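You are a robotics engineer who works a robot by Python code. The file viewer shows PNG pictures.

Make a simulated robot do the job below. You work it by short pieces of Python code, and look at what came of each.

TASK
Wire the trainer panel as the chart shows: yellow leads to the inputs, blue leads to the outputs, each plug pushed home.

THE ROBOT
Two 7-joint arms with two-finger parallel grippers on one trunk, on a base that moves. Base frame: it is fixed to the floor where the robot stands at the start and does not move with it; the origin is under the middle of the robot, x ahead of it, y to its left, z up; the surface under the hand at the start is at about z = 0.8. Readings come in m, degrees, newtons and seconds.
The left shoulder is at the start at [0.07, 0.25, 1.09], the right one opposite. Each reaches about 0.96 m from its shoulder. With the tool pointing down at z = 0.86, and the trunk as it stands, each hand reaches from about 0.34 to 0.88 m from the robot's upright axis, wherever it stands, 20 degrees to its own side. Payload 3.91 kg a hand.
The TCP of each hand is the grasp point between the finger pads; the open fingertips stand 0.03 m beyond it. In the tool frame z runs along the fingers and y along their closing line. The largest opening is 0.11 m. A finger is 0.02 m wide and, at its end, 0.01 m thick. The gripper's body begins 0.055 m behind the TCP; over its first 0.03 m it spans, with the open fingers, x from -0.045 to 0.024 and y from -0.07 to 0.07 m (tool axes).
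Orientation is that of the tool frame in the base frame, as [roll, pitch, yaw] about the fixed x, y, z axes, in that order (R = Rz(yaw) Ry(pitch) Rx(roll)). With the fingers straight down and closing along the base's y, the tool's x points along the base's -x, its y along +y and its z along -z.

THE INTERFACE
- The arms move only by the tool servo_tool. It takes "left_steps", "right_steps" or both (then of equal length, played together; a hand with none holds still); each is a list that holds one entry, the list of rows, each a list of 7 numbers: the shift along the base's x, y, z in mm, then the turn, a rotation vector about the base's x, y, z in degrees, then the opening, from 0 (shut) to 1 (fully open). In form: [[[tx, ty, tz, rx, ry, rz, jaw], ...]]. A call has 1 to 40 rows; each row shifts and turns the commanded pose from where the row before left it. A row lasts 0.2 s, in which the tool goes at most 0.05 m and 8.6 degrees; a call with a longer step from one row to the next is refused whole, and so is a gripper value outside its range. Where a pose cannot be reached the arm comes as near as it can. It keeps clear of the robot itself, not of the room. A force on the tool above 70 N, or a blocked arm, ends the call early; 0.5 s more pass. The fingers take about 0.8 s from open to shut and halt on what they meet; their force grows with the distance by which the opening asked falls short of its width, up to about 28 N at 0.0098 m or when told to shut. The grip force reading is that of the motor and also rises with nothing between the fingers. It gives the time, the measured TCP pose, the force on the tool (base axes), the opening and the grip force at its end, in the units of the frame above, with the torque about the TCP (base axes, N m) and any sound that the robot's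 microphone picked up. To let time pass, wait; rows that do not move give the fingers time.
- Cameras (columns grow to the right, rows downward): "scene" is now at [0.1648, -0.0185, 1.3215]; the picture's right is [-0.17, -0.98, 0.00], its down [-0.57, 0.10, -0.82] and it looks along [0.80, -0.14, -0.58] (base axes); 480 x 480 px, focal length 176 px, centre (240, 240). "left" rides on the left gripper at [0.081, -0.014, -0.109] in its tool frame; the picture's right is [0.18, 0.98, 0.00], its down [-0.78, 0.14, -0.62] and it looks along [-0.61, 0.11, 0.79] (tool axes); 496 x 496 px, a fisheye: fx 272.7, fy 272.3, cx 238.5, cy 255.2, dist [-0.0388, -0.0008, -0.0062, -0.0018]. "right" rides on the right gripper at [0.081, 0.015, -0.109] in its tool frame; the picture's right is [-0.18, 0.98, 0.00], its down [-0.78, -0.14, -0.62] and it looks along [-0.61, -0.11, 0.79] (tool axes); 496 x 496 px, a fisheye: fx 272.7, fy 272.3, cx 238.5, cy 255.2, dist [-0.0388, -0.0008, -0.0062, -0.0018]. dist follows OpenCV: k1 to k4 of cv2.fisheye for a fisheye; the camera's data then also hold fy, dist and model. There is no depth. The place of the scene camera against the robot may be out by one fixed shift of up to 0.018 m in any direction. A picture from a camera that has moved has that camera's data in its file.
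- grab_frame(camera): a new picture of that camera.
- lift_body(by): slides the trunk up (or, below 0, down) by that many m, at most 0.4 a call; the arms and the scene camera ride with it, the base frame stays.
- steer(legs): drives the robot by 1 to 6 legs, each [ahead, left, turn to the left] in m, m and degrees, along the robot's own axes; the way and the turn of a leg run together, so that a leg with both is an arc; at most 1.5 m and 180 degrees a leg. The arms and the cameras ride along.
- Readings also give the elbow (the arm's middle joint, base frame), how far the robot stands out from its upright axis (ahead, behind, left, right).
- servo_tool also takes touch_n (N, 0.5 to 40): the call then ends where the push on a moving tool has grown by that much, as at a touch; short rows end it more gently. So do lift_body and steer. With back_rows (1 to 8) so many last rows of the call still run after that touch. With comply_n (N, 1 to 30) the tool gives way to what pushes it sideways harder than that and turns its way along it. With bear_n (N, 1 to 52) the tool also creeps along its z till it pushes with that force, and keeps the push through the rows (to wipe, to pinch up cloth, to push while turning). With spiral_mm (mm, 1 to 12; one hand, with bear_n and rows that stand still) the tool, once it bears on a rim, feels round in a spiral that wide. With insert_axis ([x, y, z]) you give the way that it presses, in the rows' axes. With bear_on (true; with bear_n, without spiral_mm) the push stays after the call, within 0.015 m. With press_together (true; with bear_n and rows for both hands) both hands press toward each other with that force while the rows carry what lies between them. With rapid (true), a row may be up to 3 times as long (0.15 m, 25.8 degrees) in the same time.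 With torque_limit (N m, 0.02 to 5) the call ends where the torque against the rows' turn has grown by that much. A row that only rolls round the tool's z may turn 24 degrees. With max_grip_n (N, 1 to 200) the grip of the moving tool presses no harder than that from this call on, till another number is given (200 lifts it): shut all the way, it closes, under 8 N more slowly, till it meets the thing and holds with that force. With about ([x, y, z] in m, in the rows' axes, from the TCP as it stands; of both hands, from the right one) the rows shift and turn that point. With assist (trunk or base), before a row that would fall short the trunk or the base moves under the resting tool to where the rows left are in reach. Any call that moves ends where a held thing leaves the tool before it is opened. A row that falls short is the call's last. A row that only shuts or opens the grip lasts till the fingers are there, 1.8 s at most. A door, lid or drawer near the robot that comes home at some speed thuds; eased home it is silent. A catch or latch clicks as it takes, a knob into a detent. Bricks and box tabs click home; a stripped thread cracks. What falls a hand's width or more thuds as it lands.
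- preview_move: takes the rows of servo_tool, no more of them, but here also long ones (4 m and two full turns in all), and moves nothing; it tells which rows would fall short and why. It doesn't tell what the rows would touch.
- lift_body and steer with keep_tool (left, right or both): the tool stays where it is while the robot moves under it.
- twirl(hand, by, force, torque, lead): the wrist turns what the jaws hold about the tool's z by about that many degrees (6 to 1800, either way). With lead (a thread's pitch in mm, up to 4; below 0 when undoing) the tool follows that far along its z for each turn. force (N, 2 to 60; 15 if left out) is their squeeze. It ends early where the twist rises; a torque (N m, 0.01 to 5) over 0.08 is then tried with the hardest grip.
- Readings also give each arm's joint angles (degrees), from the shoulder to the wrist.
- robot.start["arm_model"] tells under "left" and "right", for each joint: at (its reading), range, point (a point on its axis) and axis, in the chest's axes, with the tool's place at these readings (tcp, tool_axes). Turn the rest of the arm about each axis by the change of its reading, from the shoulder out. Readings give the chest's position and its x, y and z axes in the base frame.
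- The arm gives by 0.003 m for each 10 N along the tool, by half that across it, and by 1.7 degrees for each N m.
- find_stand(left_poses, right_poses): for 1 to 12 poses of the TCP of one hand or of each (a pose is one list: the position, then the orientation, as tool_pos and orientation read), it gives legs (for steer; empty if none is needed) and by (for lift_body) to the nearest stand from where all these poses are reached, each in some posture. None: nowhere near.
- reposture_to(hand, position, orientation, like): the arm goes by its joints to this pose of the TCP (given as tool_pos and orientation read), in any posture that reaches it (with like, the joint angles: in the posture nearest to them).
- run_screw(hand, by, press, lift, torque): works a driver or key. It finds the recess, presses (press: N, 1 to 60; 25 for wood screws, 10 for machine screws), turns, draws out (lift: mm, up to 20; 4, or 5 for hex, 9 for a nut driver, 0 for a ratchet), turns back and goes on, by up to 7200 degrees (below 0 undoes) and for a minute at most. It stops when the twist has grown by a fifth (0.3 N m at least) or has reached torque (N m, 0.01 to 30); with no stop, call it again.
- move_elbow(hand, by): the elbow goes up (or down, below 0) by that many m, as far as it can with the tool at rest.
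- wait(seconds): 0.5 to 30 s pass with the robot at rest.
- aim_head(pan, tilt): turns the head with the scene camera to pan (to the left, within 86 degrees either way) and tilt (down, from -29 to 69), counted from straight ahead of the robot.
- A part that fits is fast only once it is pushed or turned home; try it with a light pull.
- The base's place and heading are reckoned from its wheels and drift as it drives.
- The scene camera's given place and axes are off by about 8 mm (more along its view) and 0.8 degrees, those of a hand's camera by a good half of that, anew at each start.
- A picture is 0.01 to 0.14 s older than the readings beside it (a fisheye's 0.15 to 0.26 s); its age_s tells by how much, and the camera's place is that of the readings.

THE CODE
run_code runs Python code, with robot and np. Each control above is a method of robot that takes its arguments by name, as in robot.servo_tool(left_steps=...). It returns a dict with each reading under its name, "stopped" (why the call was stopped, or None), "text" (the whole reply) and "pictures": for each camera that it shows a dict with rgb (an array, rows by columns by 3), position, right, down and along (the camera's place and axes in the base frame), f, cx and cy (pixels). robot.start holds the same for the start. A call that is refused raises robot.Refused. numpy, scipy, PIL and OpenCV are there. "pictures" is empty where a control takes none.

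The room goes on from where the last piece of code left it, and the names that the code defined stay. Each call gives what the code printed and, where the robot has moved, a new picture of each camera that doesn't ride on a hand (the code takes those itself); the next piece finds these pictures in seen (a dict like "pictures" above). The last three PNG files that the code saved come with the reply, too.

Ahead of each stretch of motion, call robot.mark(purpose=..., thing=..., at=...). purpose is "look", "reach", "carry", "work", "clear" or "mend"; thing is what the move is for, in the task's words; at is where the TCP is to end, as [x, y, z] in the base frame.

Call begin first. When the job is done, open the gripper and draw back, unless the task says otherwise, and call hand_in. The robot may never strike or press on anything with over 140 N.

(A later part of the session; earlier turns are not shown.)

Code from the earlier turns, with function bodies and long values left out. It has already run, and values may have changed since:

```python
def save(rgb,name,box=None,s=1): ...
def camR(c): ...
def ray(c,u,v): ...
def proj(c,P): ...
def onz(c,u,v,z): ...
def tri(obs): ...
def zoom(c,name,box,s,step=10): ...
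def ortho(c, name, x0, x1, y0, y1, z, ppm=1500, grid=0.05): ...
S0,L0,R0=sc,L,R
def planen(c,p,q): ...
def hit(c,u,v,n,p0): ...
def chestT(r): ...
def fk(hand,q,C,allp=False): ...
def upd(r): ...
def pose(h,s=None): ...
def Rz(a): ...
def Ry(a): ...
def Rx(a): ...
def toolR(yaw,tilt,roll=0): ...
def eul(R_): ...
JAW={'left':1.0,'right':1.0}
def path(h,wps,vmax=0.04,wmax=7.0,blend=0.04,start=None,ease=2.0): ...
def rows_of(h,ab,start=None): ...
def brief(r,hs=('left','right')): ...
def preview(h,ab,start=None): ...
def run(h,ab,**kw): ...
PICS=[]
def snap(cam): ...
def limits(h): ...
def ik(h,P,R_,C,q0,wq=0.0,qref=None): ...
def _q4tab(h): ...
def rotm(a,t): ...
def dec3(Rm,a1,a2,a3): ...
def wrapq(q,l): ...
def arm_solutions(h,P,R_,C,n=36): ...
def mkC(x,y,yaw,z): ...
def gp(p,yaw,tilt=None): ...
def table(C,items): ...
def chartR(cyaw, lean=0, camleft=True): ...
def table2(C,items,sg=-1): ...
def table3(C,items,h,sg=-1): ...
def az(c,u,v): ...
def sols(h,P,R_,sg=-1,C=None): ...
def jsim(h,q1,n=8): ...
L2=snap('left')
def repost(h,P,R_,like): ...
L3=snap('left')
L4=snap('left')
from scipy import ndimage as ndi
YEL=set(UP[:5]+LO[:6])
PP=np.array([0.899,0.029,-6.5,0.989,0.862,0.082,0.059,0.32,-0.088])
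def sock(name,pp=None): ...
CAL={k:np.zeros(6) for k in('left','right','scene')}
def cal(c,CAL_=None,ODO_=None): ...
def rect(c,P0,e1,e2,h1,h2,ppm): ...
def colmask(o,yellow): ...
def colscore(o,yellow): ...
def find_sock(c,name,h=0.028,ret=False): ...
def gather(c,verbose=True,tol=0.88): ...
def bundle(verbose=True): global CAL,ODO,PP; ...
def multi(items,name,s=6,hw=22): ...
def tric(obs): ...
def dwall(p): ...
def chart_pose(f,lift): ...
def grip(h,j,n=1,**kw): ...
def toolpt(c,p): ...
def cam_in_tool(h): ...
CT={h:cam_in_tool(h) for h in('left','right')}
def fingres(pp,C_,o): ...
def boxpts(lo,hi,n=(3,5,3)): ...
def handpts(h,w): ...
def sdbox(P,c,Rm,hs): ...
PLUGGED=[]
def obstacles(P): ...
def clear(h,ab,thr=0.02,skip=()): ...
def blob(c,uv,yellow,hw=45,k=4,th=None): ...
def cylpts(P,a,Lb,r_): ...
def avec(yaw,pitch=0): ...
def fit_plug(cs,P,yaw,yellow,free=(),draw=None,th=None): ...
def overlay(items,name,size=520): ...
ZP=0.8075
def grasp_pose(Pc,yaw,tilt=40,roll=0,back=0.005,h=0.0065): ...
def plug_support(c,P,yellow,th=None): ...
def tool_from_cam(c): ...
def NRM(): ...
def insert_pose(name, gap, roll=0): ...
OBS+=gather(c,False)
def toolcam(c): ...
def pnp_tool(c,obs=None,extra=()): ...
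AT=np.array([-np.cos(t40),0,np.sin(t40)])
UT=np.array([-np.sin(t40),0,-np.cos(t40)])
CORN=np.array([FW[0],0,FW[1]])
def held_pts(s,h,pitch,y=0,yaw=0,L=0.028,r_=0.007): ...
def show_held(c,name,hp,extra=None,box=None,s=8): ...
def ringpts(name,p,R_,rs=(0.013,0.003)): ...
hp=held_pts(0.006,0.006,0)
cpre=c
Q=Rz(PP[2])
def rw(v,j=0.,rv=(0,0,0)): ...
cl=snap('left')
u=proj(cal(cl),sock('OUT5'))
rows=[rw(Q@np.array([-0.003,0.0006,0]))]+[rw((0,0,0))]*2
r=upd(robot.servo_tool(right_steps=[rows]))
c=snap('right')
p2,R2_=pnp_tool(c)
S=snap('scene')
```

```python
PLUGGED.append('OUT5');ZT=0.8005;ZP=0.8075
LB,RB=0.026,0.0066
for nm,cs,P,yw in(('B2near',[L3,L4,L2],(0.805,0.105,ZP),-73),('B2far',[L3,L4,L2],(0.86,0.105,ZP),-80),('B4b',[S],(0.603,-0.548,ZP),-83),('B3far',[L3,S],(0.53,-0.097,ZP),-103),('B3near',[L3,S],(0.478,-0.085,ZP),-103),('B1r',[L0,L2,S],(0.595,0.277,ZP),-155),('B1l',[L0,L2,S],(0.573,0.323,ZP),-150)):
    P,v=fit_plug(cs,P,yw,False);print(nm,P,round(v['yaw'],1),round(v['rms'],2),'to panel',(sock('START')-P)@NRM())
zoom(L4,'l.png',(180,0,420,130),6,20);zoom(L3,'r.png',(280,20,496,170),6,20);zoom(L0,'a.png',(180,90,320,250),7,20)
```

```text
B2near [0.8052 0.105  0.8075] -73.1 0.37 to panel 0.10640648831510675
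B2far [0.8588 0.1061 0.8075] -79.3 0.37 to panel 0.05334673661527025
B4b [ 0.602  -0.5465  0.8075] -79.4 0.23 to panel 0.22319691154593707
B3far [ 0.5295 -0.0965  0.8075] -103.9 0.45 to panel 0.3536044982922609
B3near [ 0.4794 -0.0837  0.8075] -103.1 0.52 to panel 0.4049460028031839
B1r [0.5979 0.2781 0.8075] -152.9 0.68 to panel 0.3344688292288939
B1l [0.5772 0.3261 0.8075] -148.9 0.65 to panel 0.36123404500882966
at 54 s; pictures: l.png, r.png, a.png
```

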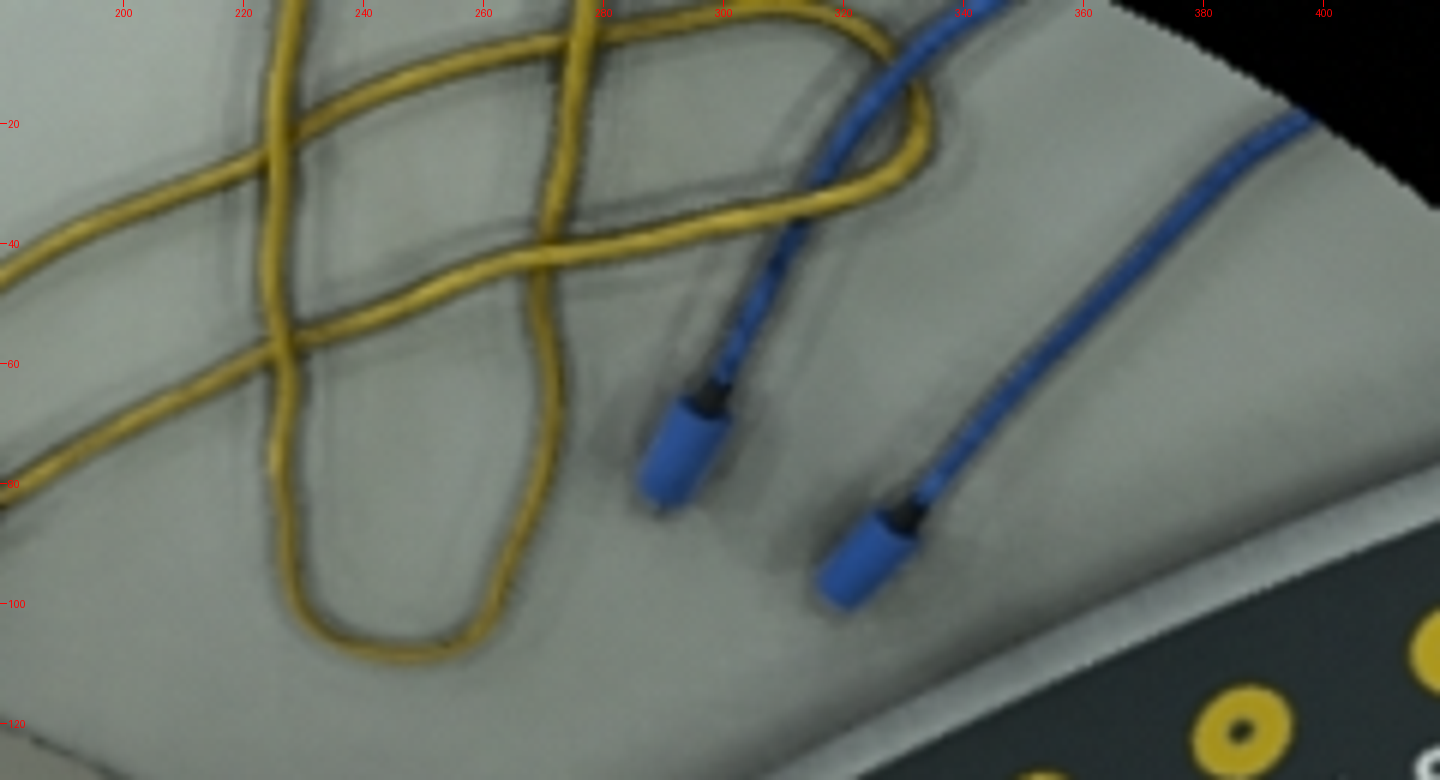

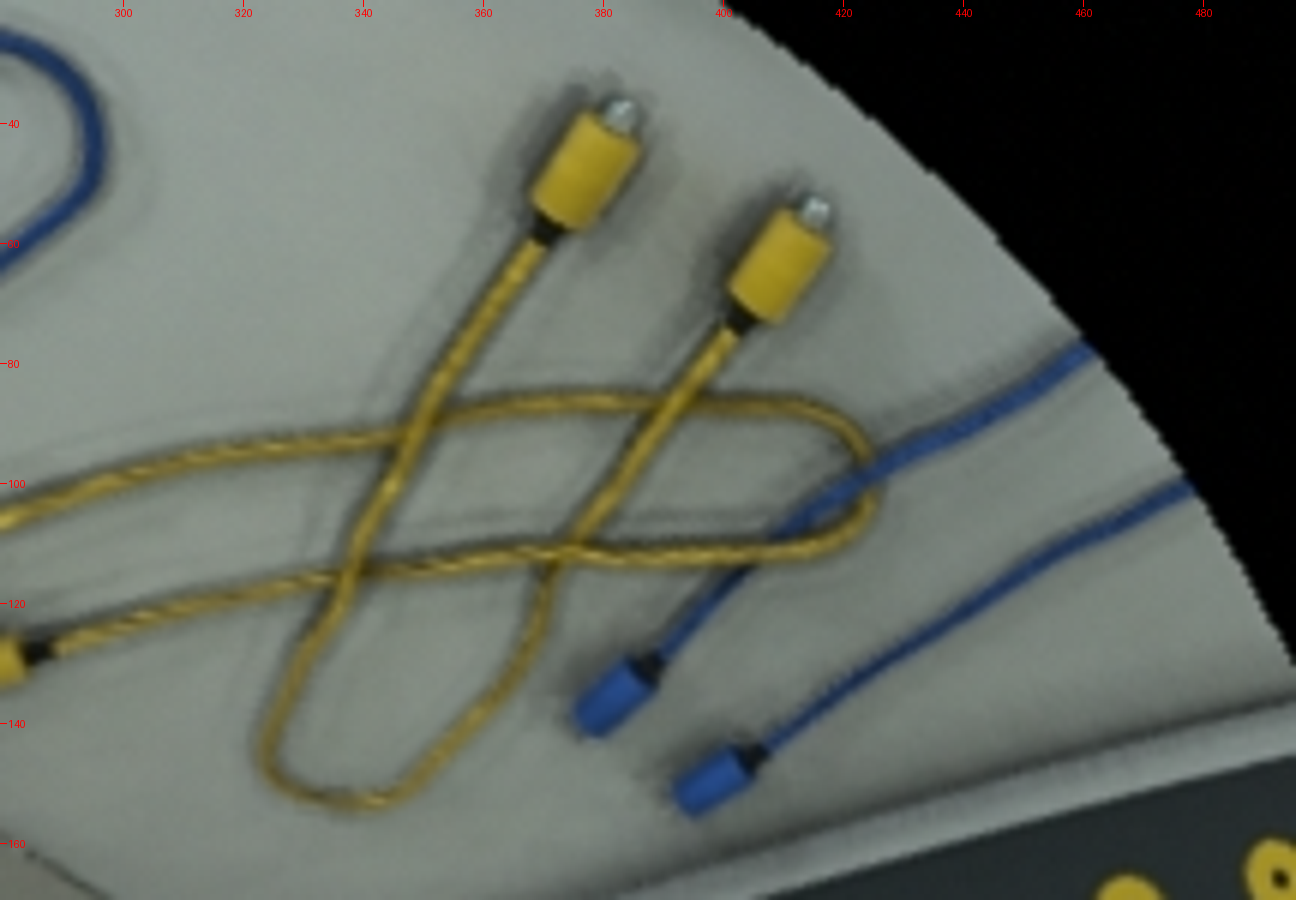

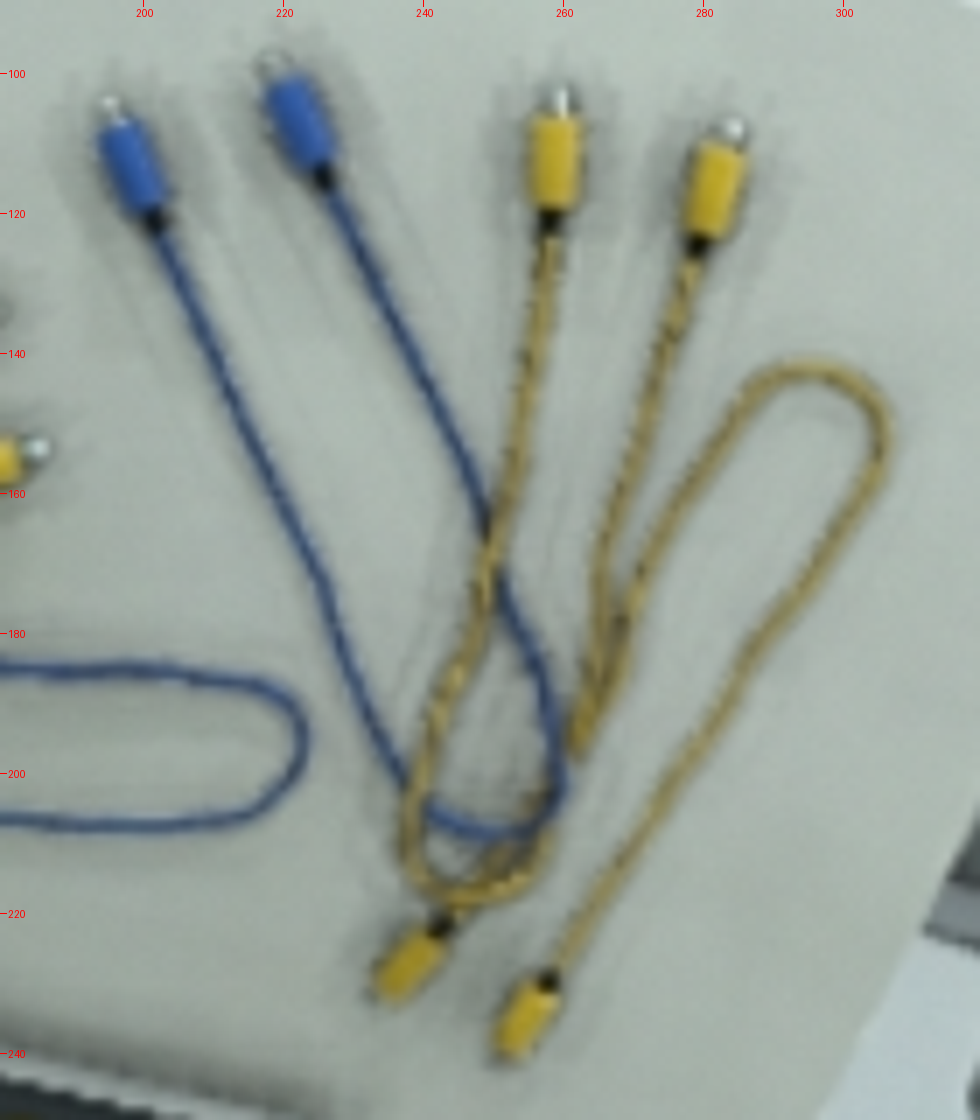

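```python
tc=cal(CT['left'])
for uv in[(74.5,277.5),(400,311),(59,318),(409,352)]:
    d=ray(tc,*uv);print('x=0.024 plane',tc['position']+d*(0.024-tc['position'][0])/d[0])
for uv in[(62,329),(35,398),(408,358),(425,415)]:
    d=ray(tc,*uv);print('green',tc['position']+d*(0.028-tc['position'][0])/d[0])
Pg_,Rg_=grasp_pose((0.8588,0.1061,ZP),-73,40,6,h=0.0055)
print('tool z',Rg_[:,2],'tool y',Rg_[:,1])
clear('left',[(Pg_,Rg_,0.22)],0.03)
Pg2,Rg2=grasp_pose((0.8588,0.1061,ZP),-73,40,-6,h=0.0055);clear('left',[(Pg2,Rg2,0.22)],0.03)
for P,R_ in((Pg_,Rg_),(np.array([0.72,0.3,1.38]),toolR(-60,40)),(np.array([0.6,-0.2,1.38]),toolR(-30,40)),insert_pose('OUT3',0),insert_pose('OUT2',0),insert_pose('BUZZ',0),insert_pose('BUZZ',0,25),insert_pose('BUZZ',0,-25)):
    s=sols('left',P,R_);print(P,[(round(x[0]),x[1].round(0),x[2].round(2)) for x in s[:1]])
```

```text
x=0.024 plane [ 0.024  -0.0551 -0.0575]
x=0.024 plane [ 0.024   0.0577 -0.0552]
x=0.024 plane [ 0.024  -0.0531 -0.0736]
x=0.024 plane [ 0.024   0.0529 -0.074 ]
green [ 0.028  -0.048  -0.0792]
green [ 0.028  -0.0482 -0.0992]
green [ 0.028   0.0467 -0.0788]
green [ 0.028   0.046  -0.0988]
tool z [ 0.2645 -0.5913 -0.7618] tool y [0.9511 0.2908 0.1045]
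clearance(<0.03): {('finger', 'table'): (-0.001, 0), ('body', 'panel'): (0.0074, 0)} rows 1
clearance(<0.03): {('finger', 'table'): (-0.001, 0), ('finger', 'panel'): (0.0267, 0), ('body', 'panel'): (-0.0106, 0)} rows 1
[0.8515 0.1215 0.8311] [(60, array([ 56.,  37., -78.,  83.,  85., -41., -41.]), array([0.54, 0.48, 1.07]))]
[0.72 0.3  1.38] [(37, array([129.,  67., -95., 103., 126., -78., -17.]), array([0.4 , 0.61, 1.36]))]
[ 0.6  -0.2   1.38] [(23, array([143.,  -0., -93.,  99., 104., -66.,  74.]), array([0.5 , 0.23, 1.57]))]
[ 0.843 -0.18   0.881] [(17, array([ 65.,  -6., -91.,  69.,  26., -71.,  78.]), array([0.62, 0.19, 1.08]))]
[ 0.8508 -0.1205  0.881 ] [(25, array([ 64.,   2., -89.,  77.,  26., -71.,  77.]), array([0.62, 0.25, 1.07]))]
[ 0.8271 -0.3013  1.0071] []
[ 0.8259 -0.3111  1.005 ] []
[ 0.8284 -0.2916  1.005 ] [(11, array([ 76., -12., -90.,  68.,  39., -59.,  94.]), array([0.64, 0.15, 1.16]))]
at 54 s; pictures: none, as the robot has not moved
```

```python
def tpose(h):
    c=snap(h);p,R_=tool_from_cam(c);return (p+c['tool'][0])/2,R_
def run2(abl,abr,**kw):
    rl=rows_of('left',abl,tpose('left')) if abl else [];rr=rows_of('right',abr,tpose('right')) if abr else []
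    n=max(len(rl),len(rr));a={}
    if rl: a['left_steps']=[rl+[[0,0,0,0,0,0,rl[-1][6]]]*(n-len(rl))];JAW['left']=rl[-1][6]
    if rr: a['right_steps']=[rr+[[0,0,0,0,0,0,rr[-1][6]]]*(n-len(rr))];JAW['right']=rr[-1][6]
    r=upd(robot.servo_tool(**a,**kw));brief(r,[h for h,x in(('left',rl),('right',rr)) if x]);return r
def release_wps(h,j=0.24):
    p,R_=pose(h);return [(p-NRM()*0.025+[0,0,0.035],R_,j),(p-NRM()*0.08+[0,0,0.09],R_,j)]
robot.mark(purpose='clear',thing='blue plug in OUT 5',at=[0.75,-0.29,0.97])
r=grip('right',0.24)
Pw,Rw=grasp_pose((0.602,-0.5465,ZP),-79.4)
abr=path('right',release_wps('right')+[(Pw+[0,0,0.10],Rw,0.3)])
Pg_,Rg_=grasp_pose((0.8588,0.1061,ZP),-74.5,40,4,h=0.006)
Hl=Pg_+[0,0,0.065]-NRM()*0.02
abl=path('left',[(Hl+[0,0.02,0.05]-NRM()*0.05,Rg_,0.3),(Hl,Rg_,0.26)],vmax=0.03)
clear('left',abl,0.03);clear('right',abr[2:],0.03);preview('right',abr);preview('left',abl)
robot.mark(purpose='reach',thing='second blue lead, first plug (for OUT 3)',at=[float(x) for x in Pg_])
r=run2(abl,abr)
cl=snap('left');cr=snap('right');save(cl['rgb'],'l.png',None,2);save(cr['rgb'],'r.png',None,2)
print(fit_plug([cl],(0.8588,0.1061,ZP),-79,False,(),'a.png'))
```

```text
t 55.3 stopped: None
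right [0.8294, -0.2989, 0.8823] [179.6, 40.0, 173.2] F [0.7, -0.3, 0.3] M [-0.02, -0.02, 0.0] w 0.0265 0.1 q [80.1, 52.9, -111.3, 106.5, 28.9, -54.4, 89.6] el [0.5147, -0.5571, 1.1955]
  >> right joints allow a turn about the tool's z of: [180.0, -290.0]
clearance(<0.03): {('body', 'lamps'): (0.0149, 9), ('body', 'panel'): (0.0231, 9)} rows 10
clearance(<0.03): {} rows 14
every row is in reach
every row is in reach
t 60.0 stopped: None
left [0.8308, 0.1259, 0.8942] [174.8, 39.8, 102.1] F [0.9, 0.1, -0.5] M [0.03, 0.03, 0.0] w 0.0286 0.0 q [63.0, 42.4, -81.8, 92.0, 88.5, -43.5, -35.8] el [0.5374, 0.5062, 1.1101]
right [0.5965, -0.5302, 0.9312] [-179.2, 40.0, 100.1] F [-0.2, -0.3, -0.1] M [-0.02, -0.02, 0.03] w 0.0335 0.1 q [78.2, 82.8, -107.9, 125.6, 39.9, -94.0, 132.6] el [0.3299, -0.6426, 1.2264]
  >> left joints allow a turn about the tool's z of: [130.0, -200.0] | right joints allow a turn about the tool's z of: [40.0, -310.0]
(array([0.8601, 0.1071, 0.8075]), {'x': np.float64(0.8601385466340212), 'y': np.float64(0.1070937532134397), 'z': np.float64(0.8075), 'yaw': np.float64(-79.34481860603947), 'L': 0.026, 'r': 0.0066, 'pitch': 0.0, 'rms': np.float64(0.6712083491031737)})
at 60 s; pictures: scene, l.png, r.png, a.png
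```

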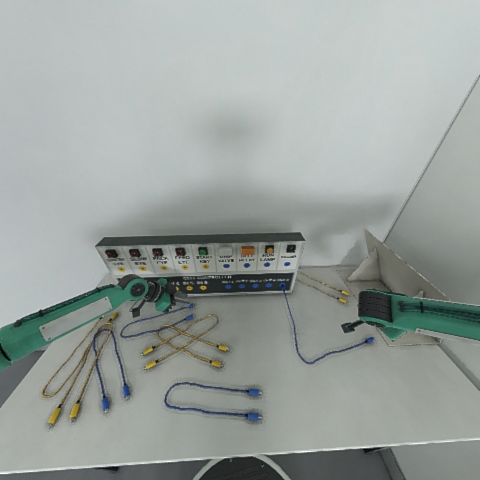

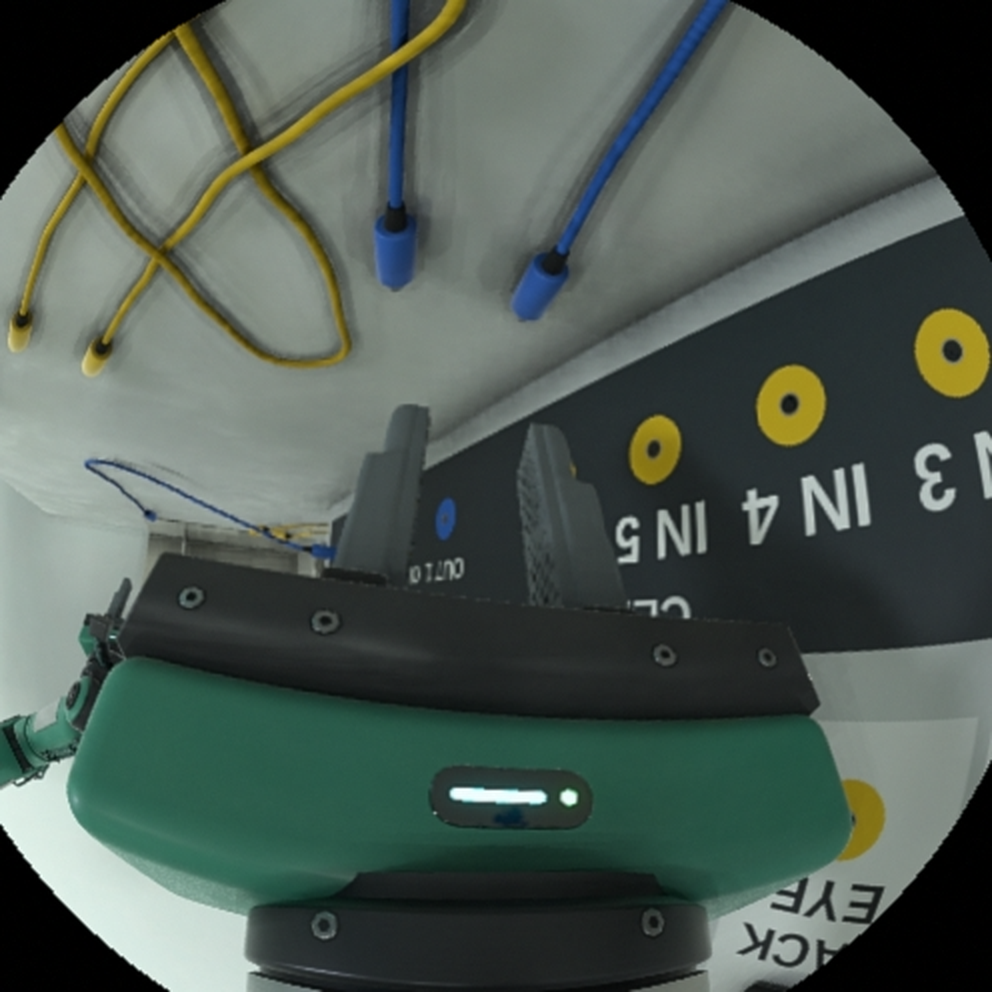

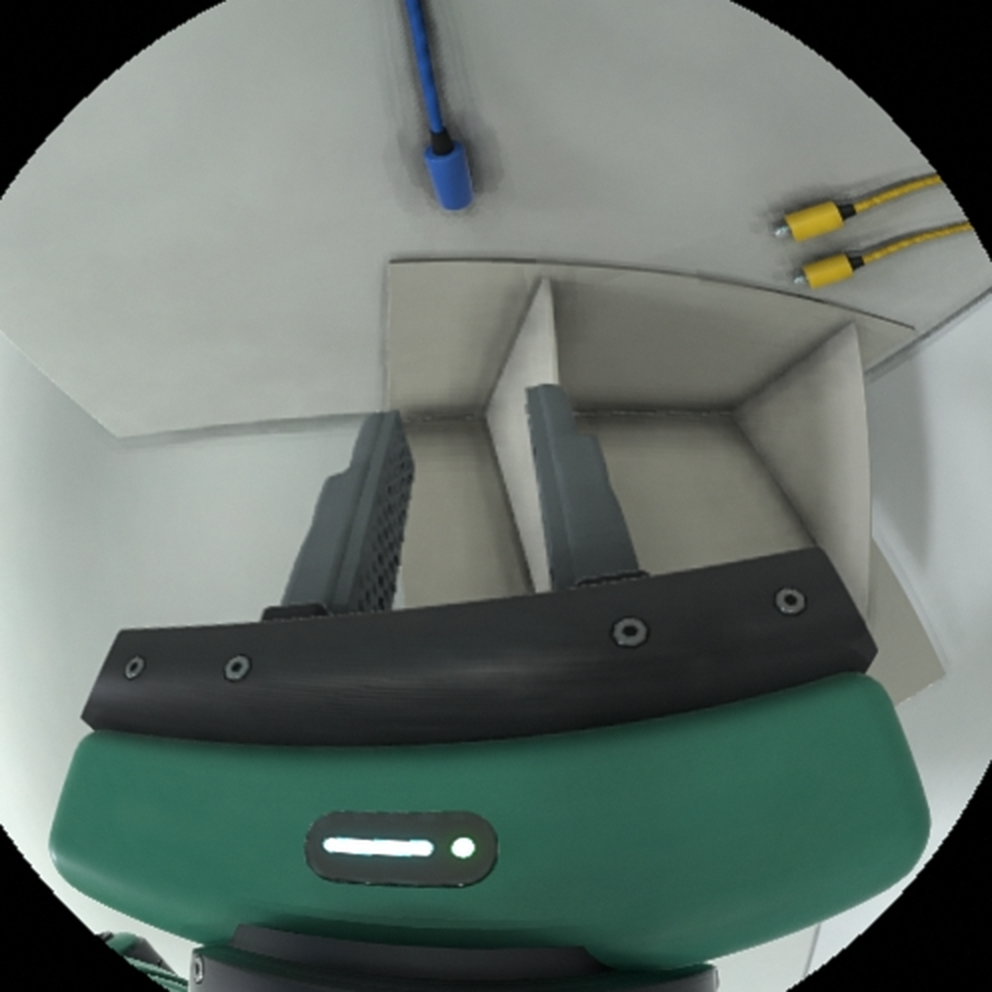

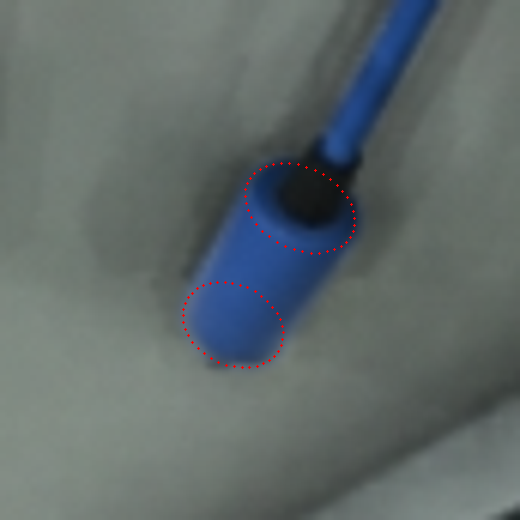

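```python
OBS+=gather(cl);bundle(False);print(PP,CAL)
Pc,v=fit_plug([cl],(0.8588,0.1061,ZP),-79,False);Pc2,v2=fit_plug([cl,L3,L4],(0.8588,0.1061,ZP),-79,False);print(Pc,v['yaw'],Pc2,v2['yaw'])
def take(h,Pc,yaw,roll=0,via=(),j=0.26,back=0.006):
    Pg,Rg=grasp_pose(Pc,yaw,40,roll,back=back,h=0.007)   # corner on the table
    Pg=Pg+[0,0,abs(np.sin(np.radians(roll)))*0.016]
    st=tpose(h)
    ab=path(h,list(via)+[(Pg+[0,0,0.02],Rg,j),(Pg+[0,0,0.005],Rg,j)],vmax=0.025,start=st,ease=1.5)
    r=upd(robot.servo_tool(**{h+'_steps':[rows_of(h,ab,st)]}));JAW[h]=j
    if r['stopped'] or np.linalg.norm(r[h+'_ft_force'])>3.5: brief(r,(h,));print('!! contact on the way down');return None
    e=Pg+[0,0,0.005]-tpose(h)[0];e[2]=0
    if np.linalg.norm(e)<0.0012: e*=0
    rows=[rw(e*0.7+[0,0,-0.002],j)]+[rw((0,0,-0.0015),j)]*5+[rw((0,0,0.0006),j*0.8),rw((0,0,0),0)]
    r=upd(robot.servo_tool(**{h+'_steps':[rows]},touch_n=2.5,back_rows=2));JAW[h]=0;brief(r,(h,))
    p,R_=tpose(h);print('corner',p+R_@CORN,'plug centre in (along,left,up) of corner',Rz(yaw).T@(np.array(Pc)-(p+R_@CORN)))
    c=PICS[-1];show_held(c,'a.png',held_pts(0.006,0.006,0));return c
c=take('left',(Pc+Pc2)/2,-74.5,4,j=0.24)
save(c['rgb'],'l.png',None,2)
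```

```text
33 left [('IN3', 26), ('IN4', 26), ('IN5', 26), ('OUT1', 26)]
[ 0.9014  0.0192 -7.4788  0.9843  0.8584  0.0819  0.06    0.3249 -0.0851] {'left': array([ 0.0007, -0.0001, -0.0019,  0.0076,  0.0017,  0.005 ]), 'right': array([ 0.0031,  0.0016,  0.011 , -0.0042, -0.0062,  0.0063]), 'scene': array([ 0.0079, -0.0069,  0.0192, -0.0022, -0.0006,  0.0004])}
[0.8601 0.1071 0.8075] -79.33960404910539 [0.8598 0.1064 0.8075] -79.808257946095
t 64.0 stopped: None
left [0.8526, 0.1239, 0.8319] [174.6, 39.8, 102.0] F [0.4, -0.4, 0.2] M [-0.01, 0.01, 0.0] w 0.0127 27.9 q [58.7, 37.5, -82.0, 81.7, 91.2, -40.4, -44.5] el [0.5441, 0.4788, 1.0765]
  >> left joints allow a turn about the tool's z of: [120.0, -220.0] | a touch in row 6; it went on from row 7
corner [0.8579 0.1134 0.8023] plug centre in (along,left,up) of corner [0.007  0.0002 0.0052]
at 64 s; pictures: scene, a.png, l.png
```

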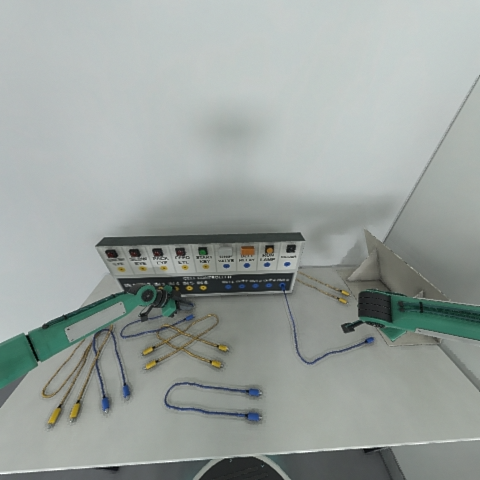

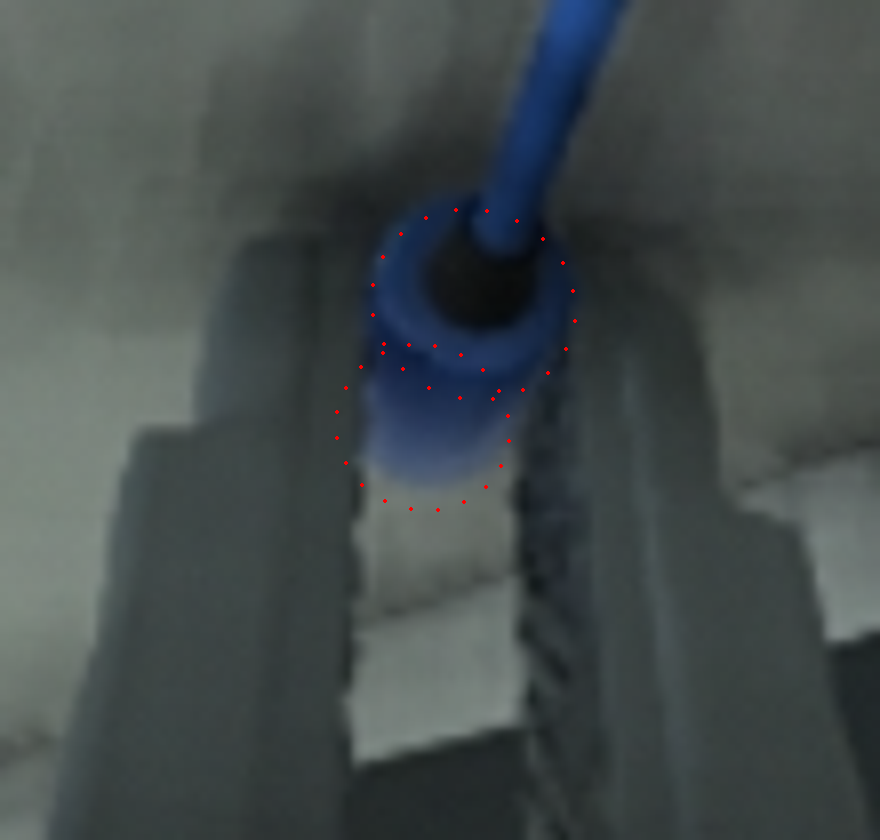

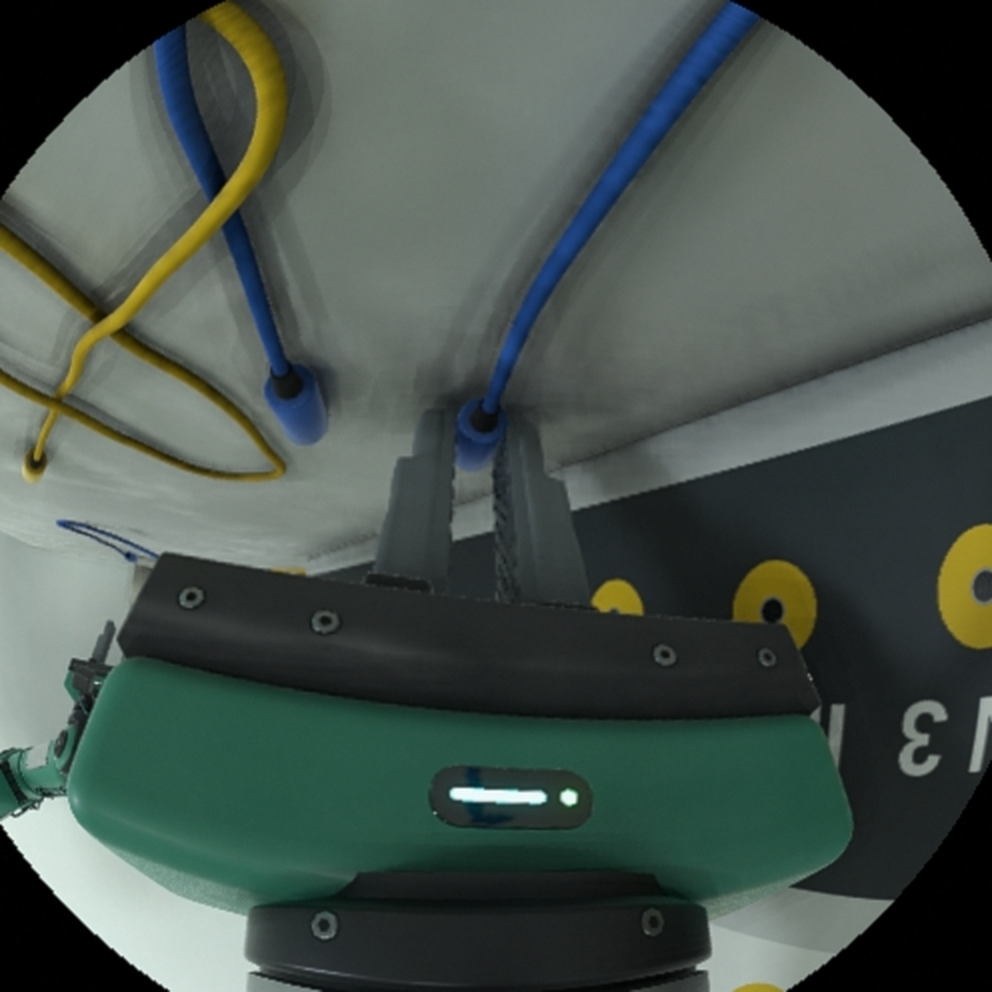

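```python
robot.mark(purpose='carry',thing='second blue lead, drawn out of the yellow loop, to OUT 3',at=[float(x) for x in insert_pose('OUT3',0)[0]])
p,R_=pose('left')
ab=path('left',[(p+[0,0.005,0.03]-NRM()*0.03,R_,0),((0.77,0.2,1.0),toolR(-65,40),0),((0.76,0.27,1.36),toolR(-50,40),0)],vmax=0.032,ease=3)
clear('left',ab[1:],0.02);preview('left',ab)
r=run('left',ab)
S=snap('scene');save(S['rgb'],'a.png',(0,100,330,450),4)
cr=snap('right')
```

```text
clearance(<0.02): {('finger', 'table'): (0.0155, 0), ('body', 'panel'): (0.0178, 0)} rows 20
every row is in reach
t 68.6 stopped: None
left [0.7599, 0.2699, 1.3593] [179.9, 40.1, 129.9] F [0.0, -0.4, -0.2] M [0.0, -0.02, 0.0] w 0.0127 28.1 q [101.4, 60.0, -63.2, 104.4, 106.3, -83.3, 0.6] el [0.467, 0.5879, 1.2988]
  >> left joints allow a turn about the tool's z of: [170.0, -170.0]
at 70 s; pictures: scene, a.png
```

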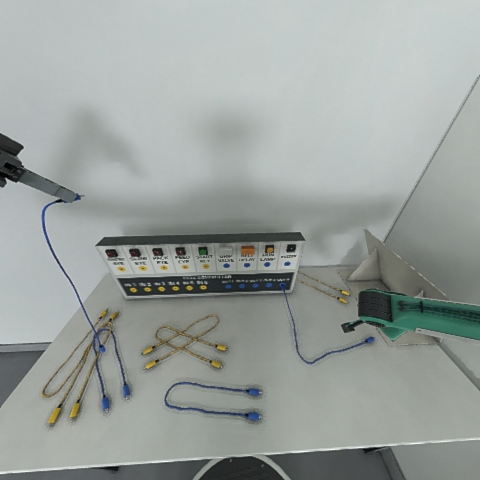

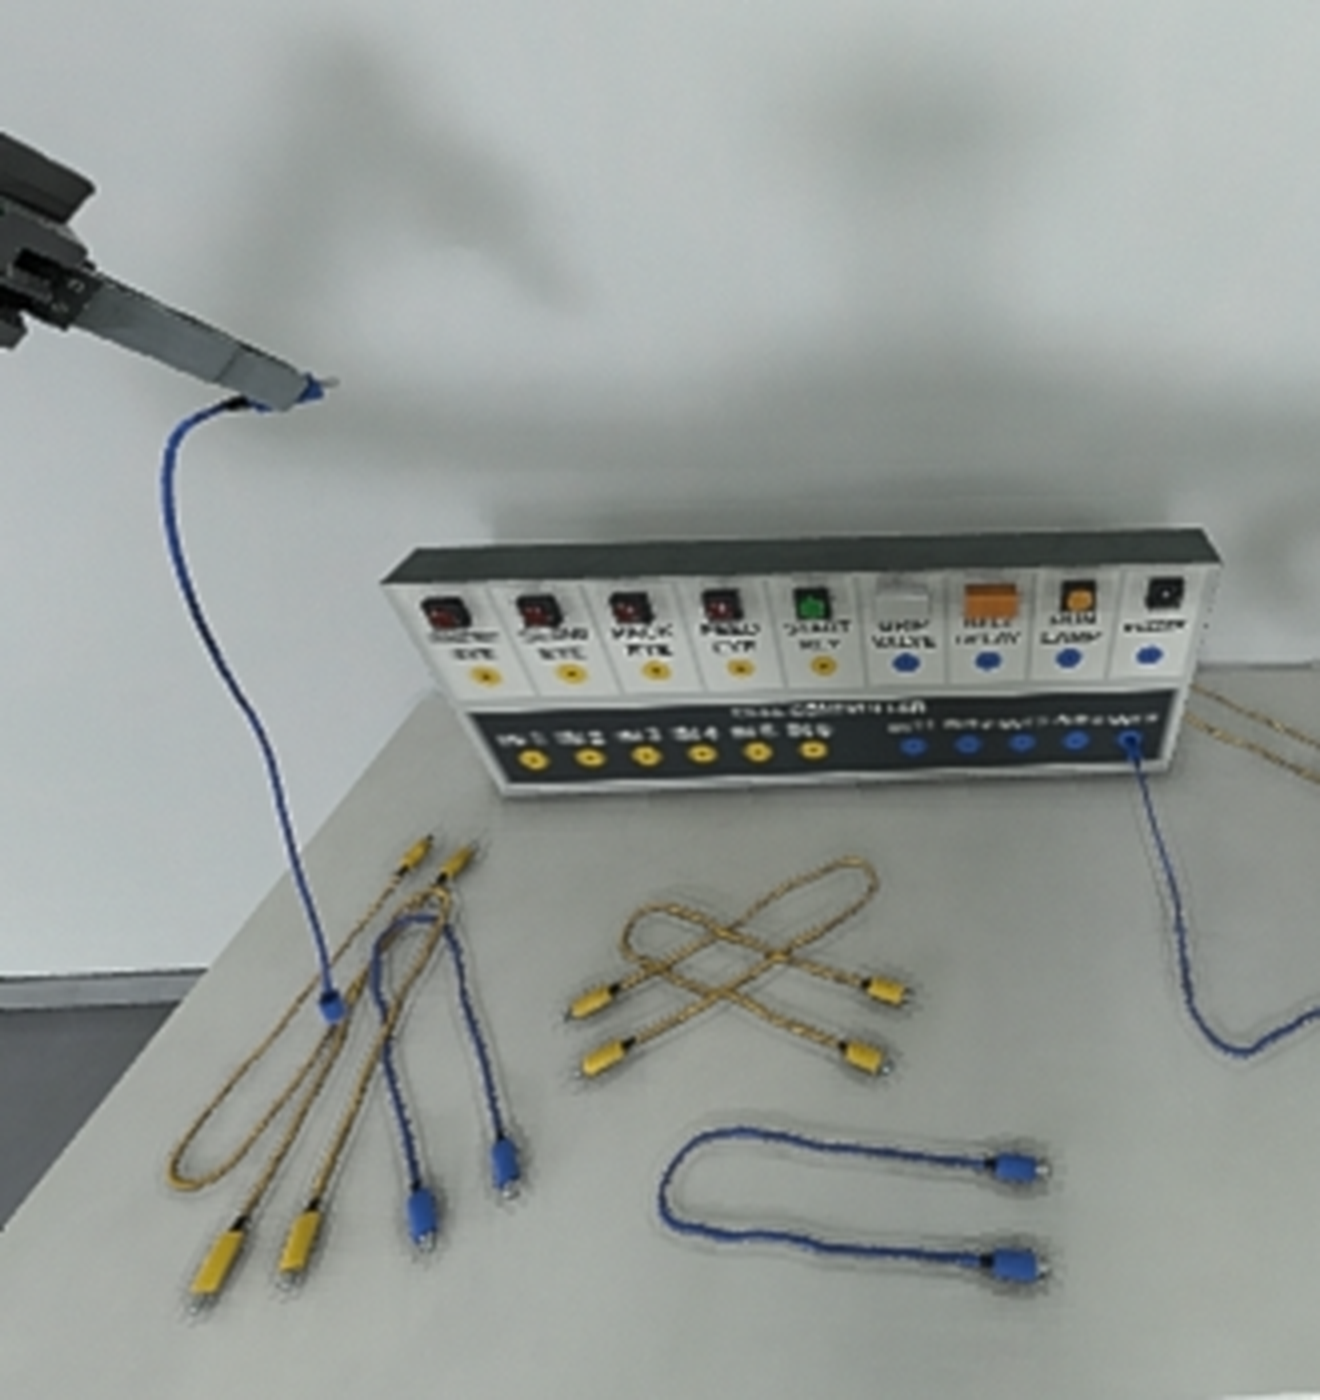

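```python
cl=snap('left');save(cl['rgb'],'l.png',None,2)
for z in(0.82,0.85,0.88,0.91): print(onz(cal(S),82.5,351,z))
print(tpose('left')[0]+tpose('left')[1]@held_pts(.006,.005,0)[0], S['age_s'])
S=snap('scene');save(S['rgb'],'a.png',(0,100,330,450),3)
```

```text
[0.7299 0.4519 0.82  ]
[0.7135 0.4297 0.85  ]
[0.6971 0.4076 0.88  ]
[0.6808 0.3854 0.91  ]
[0.7716 0.2559 1.3358] 0.032
at 75 s; pictures: l.png, a.png
```

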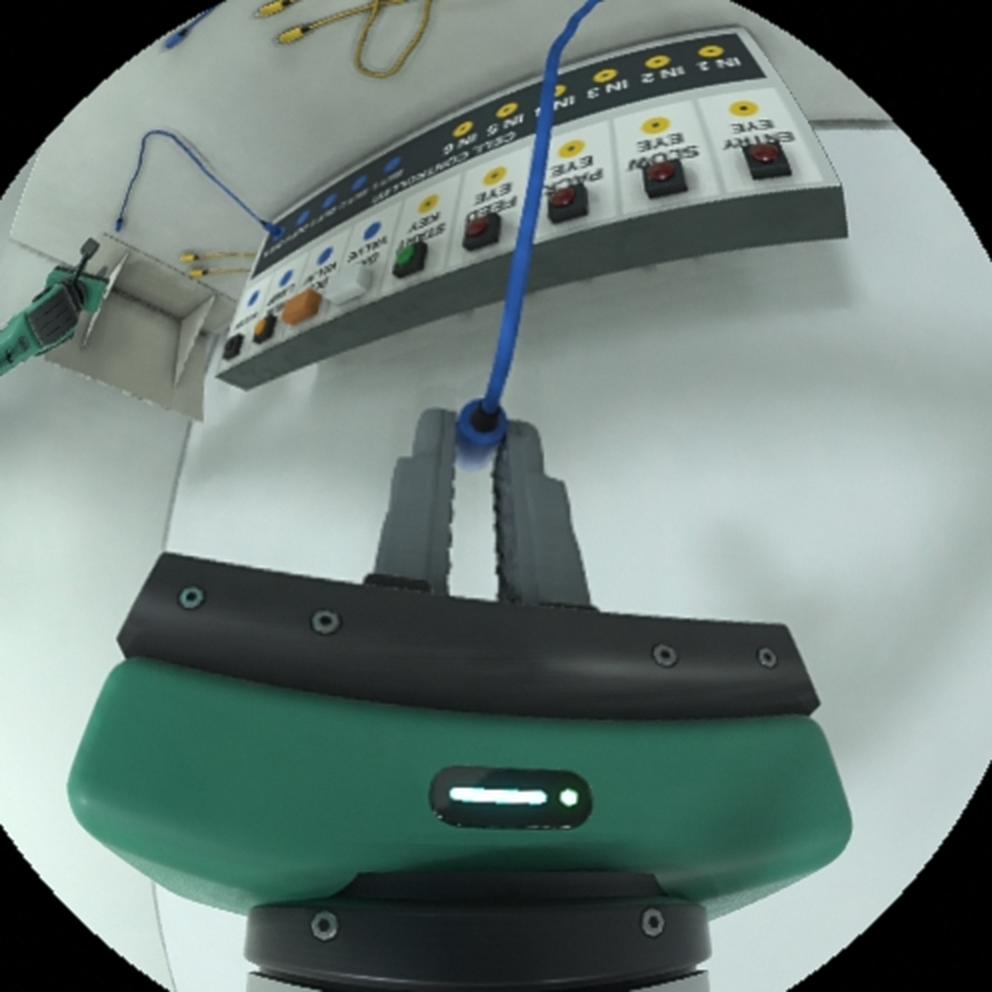

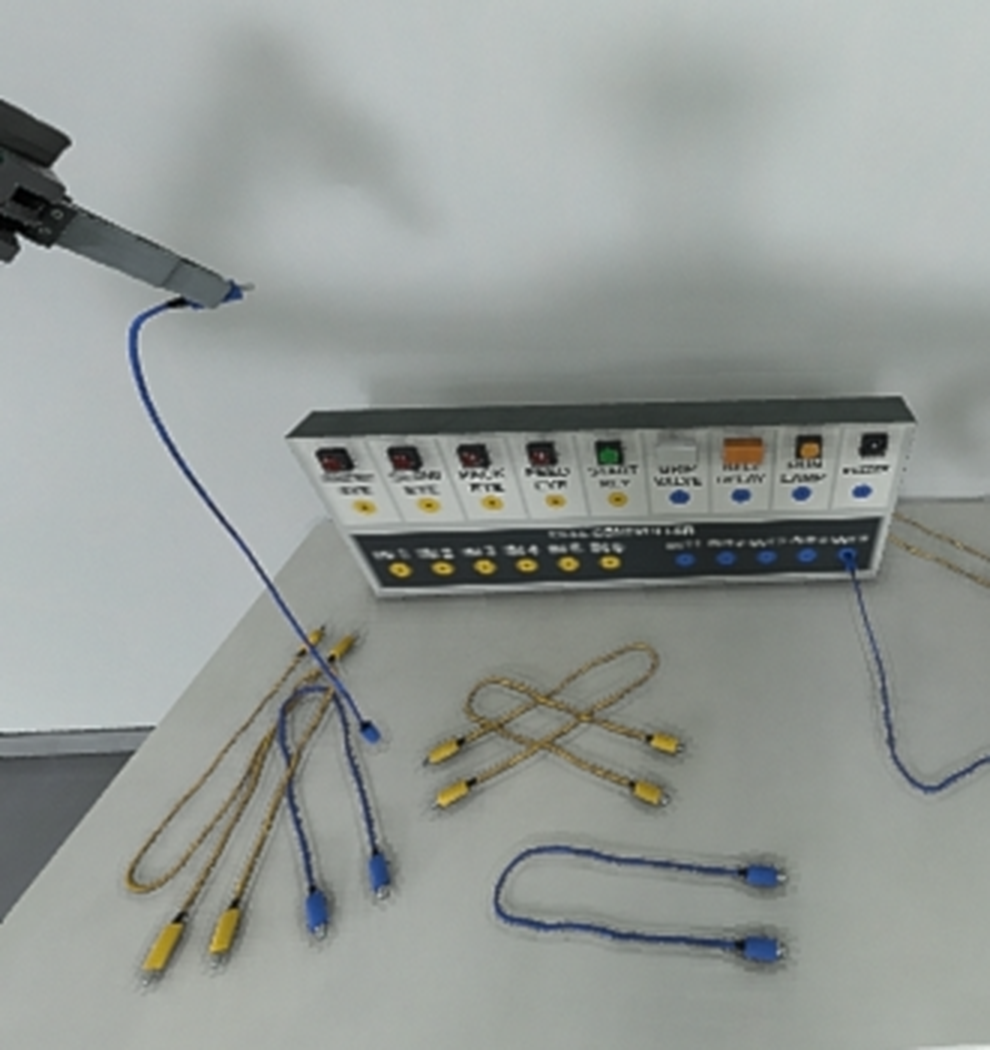

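```python
def hang(H,z,psi): return (np.array([H[0],H[1],z])+0.057*avec(psi),toolR(psi,40),0)
Pi,Ri=insert_pose('OUT3',0.035)
wps=[hang((0.70,0.27),1.41,-52),hang((0.57,-0.19),1.40,-65),hang((0.56,-0.205),1.33,-65),hang((0.62,-0.10),1.22,-45),hang((0.70,-0.09),1.10,-25),(Pi-NRM()*0.05+[0,0.02,0.07],Ri,0),(Pi-NRM()*0.02,Ri,0),(Pi,Ri,0)]
ab=path('left',wps,vmax=0.04,ease=4)
clear('left',ab,0.02);preview('left',ab)
```

```text
clearance(<0.02): {} rows 35
every row is in reach
at 75 s; pictures: scene
```

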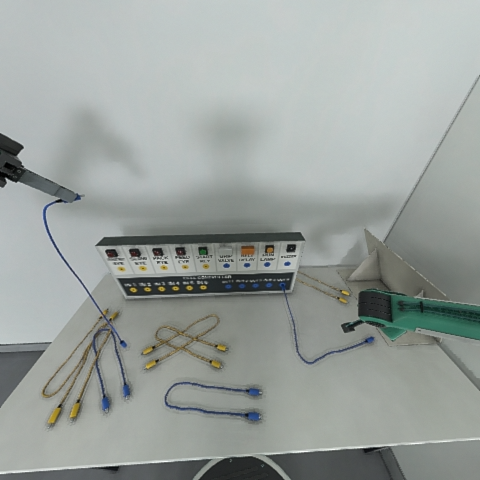

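```python
r=run('left',ab)
def fit_held(c,yellow,s=0.0065):
    tc=toolcam(c);sc_=ndi.gaussian_filter(colscore(np.asarray(c['rgb']),yellow),0.5);EY=np.array([0,1.,0])
    def samp(C0,r_,ph): 
        uv=proj(tc,C0+r_*(np.cos(ph)[:,None]*UT+np.sin(ph)[:,None]*EY));return ndi.map_coordinates(sc_,[uv[:,1],uv[:,0]],order=1)
    pho=np.radians(np.r_[np.linspace(85,155,10),np.linspace(-155,-85,10)]);phi=np.radians(np.linspace(-85,85,16))
    best=(-1e9,)
    for h in np.arange(0.002,0.011,0.0001):
        for y in np.arange(-0.0015,0.0016,0.0002):
            C0=CORN+(s-0.014)*AT+h*UT+y*EY
            v=(samp(C0,0.0061,pho)-samp(C0,0.0074,pho)).mean()+(samp(C0,0.0046,phi)-samp(C0,0.0032,phi)).mean()
            if v>best[0]: best=(v,h,y)
    print('held: score %.0f h %.4f y %.4f'%best);return held_pts(s,best[1],0,best[2])
def aim(h,name,s=0.0065):
    c=snap(h);obs=gather(c,False);pt,Rt=pnp_tool(c,obs);hp=fit_held(c,name in YEL,s)
    Q=Rz(PP[2]);d=Q.T@(sock(name)-(pt+Rt@(hp[0]+hp[1]*0.026)))
    print(name,'socket from pin tip (along,left,up)',d,'axis',Q.T@Rt@hp[1],[o[1] for o in obs])
    show_held(c,'a.png',hp,ringpts(name,pt,Rt));save(c['rgb'],h[0]+'.png',None,2)
    return dict(c=c,d=d,hp=hp,obs=obs,name=name,h=h)
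fit_held(cpre,False,0.006)
A=aim('left','OUT3')
```

```text
t 82.3 stopped: None
left [0.8083, -0.1759, 0.8812] [-179.7, 40.1, 172.7] F [0.1, 0.2, -0.6] M [-0.02, 0.02, -0.01] w 0.0127 27.9 q [79.4, -7.0, -111.7, 77.3, 39.9, -66.7, 97.5] el [0.6453, 0.1833, 1.1736]
  >> left joints allow a turn about the tool's z of: [290.0, -120.0]
held: score 80 h 0.0059 y -0.0001
pnp n 8 shift [-0.9 -0.9 -0.2] [ 0.18  0.02 -0.22] res 0.43
held: score 62 h 0.0041 y 0.0003
OUT3 socket from pin tip (along,left,up) [0.0238 0.0014 0.0027] axis [ 1.     -0.0049 -0.002 ] ['PACK', 'FEED', 'IN4', 'IN5', 'IN6', 'OUT1', 'OUT2', 'OUT4']
at 83 s; pictures: scene, a.png, l.png
```

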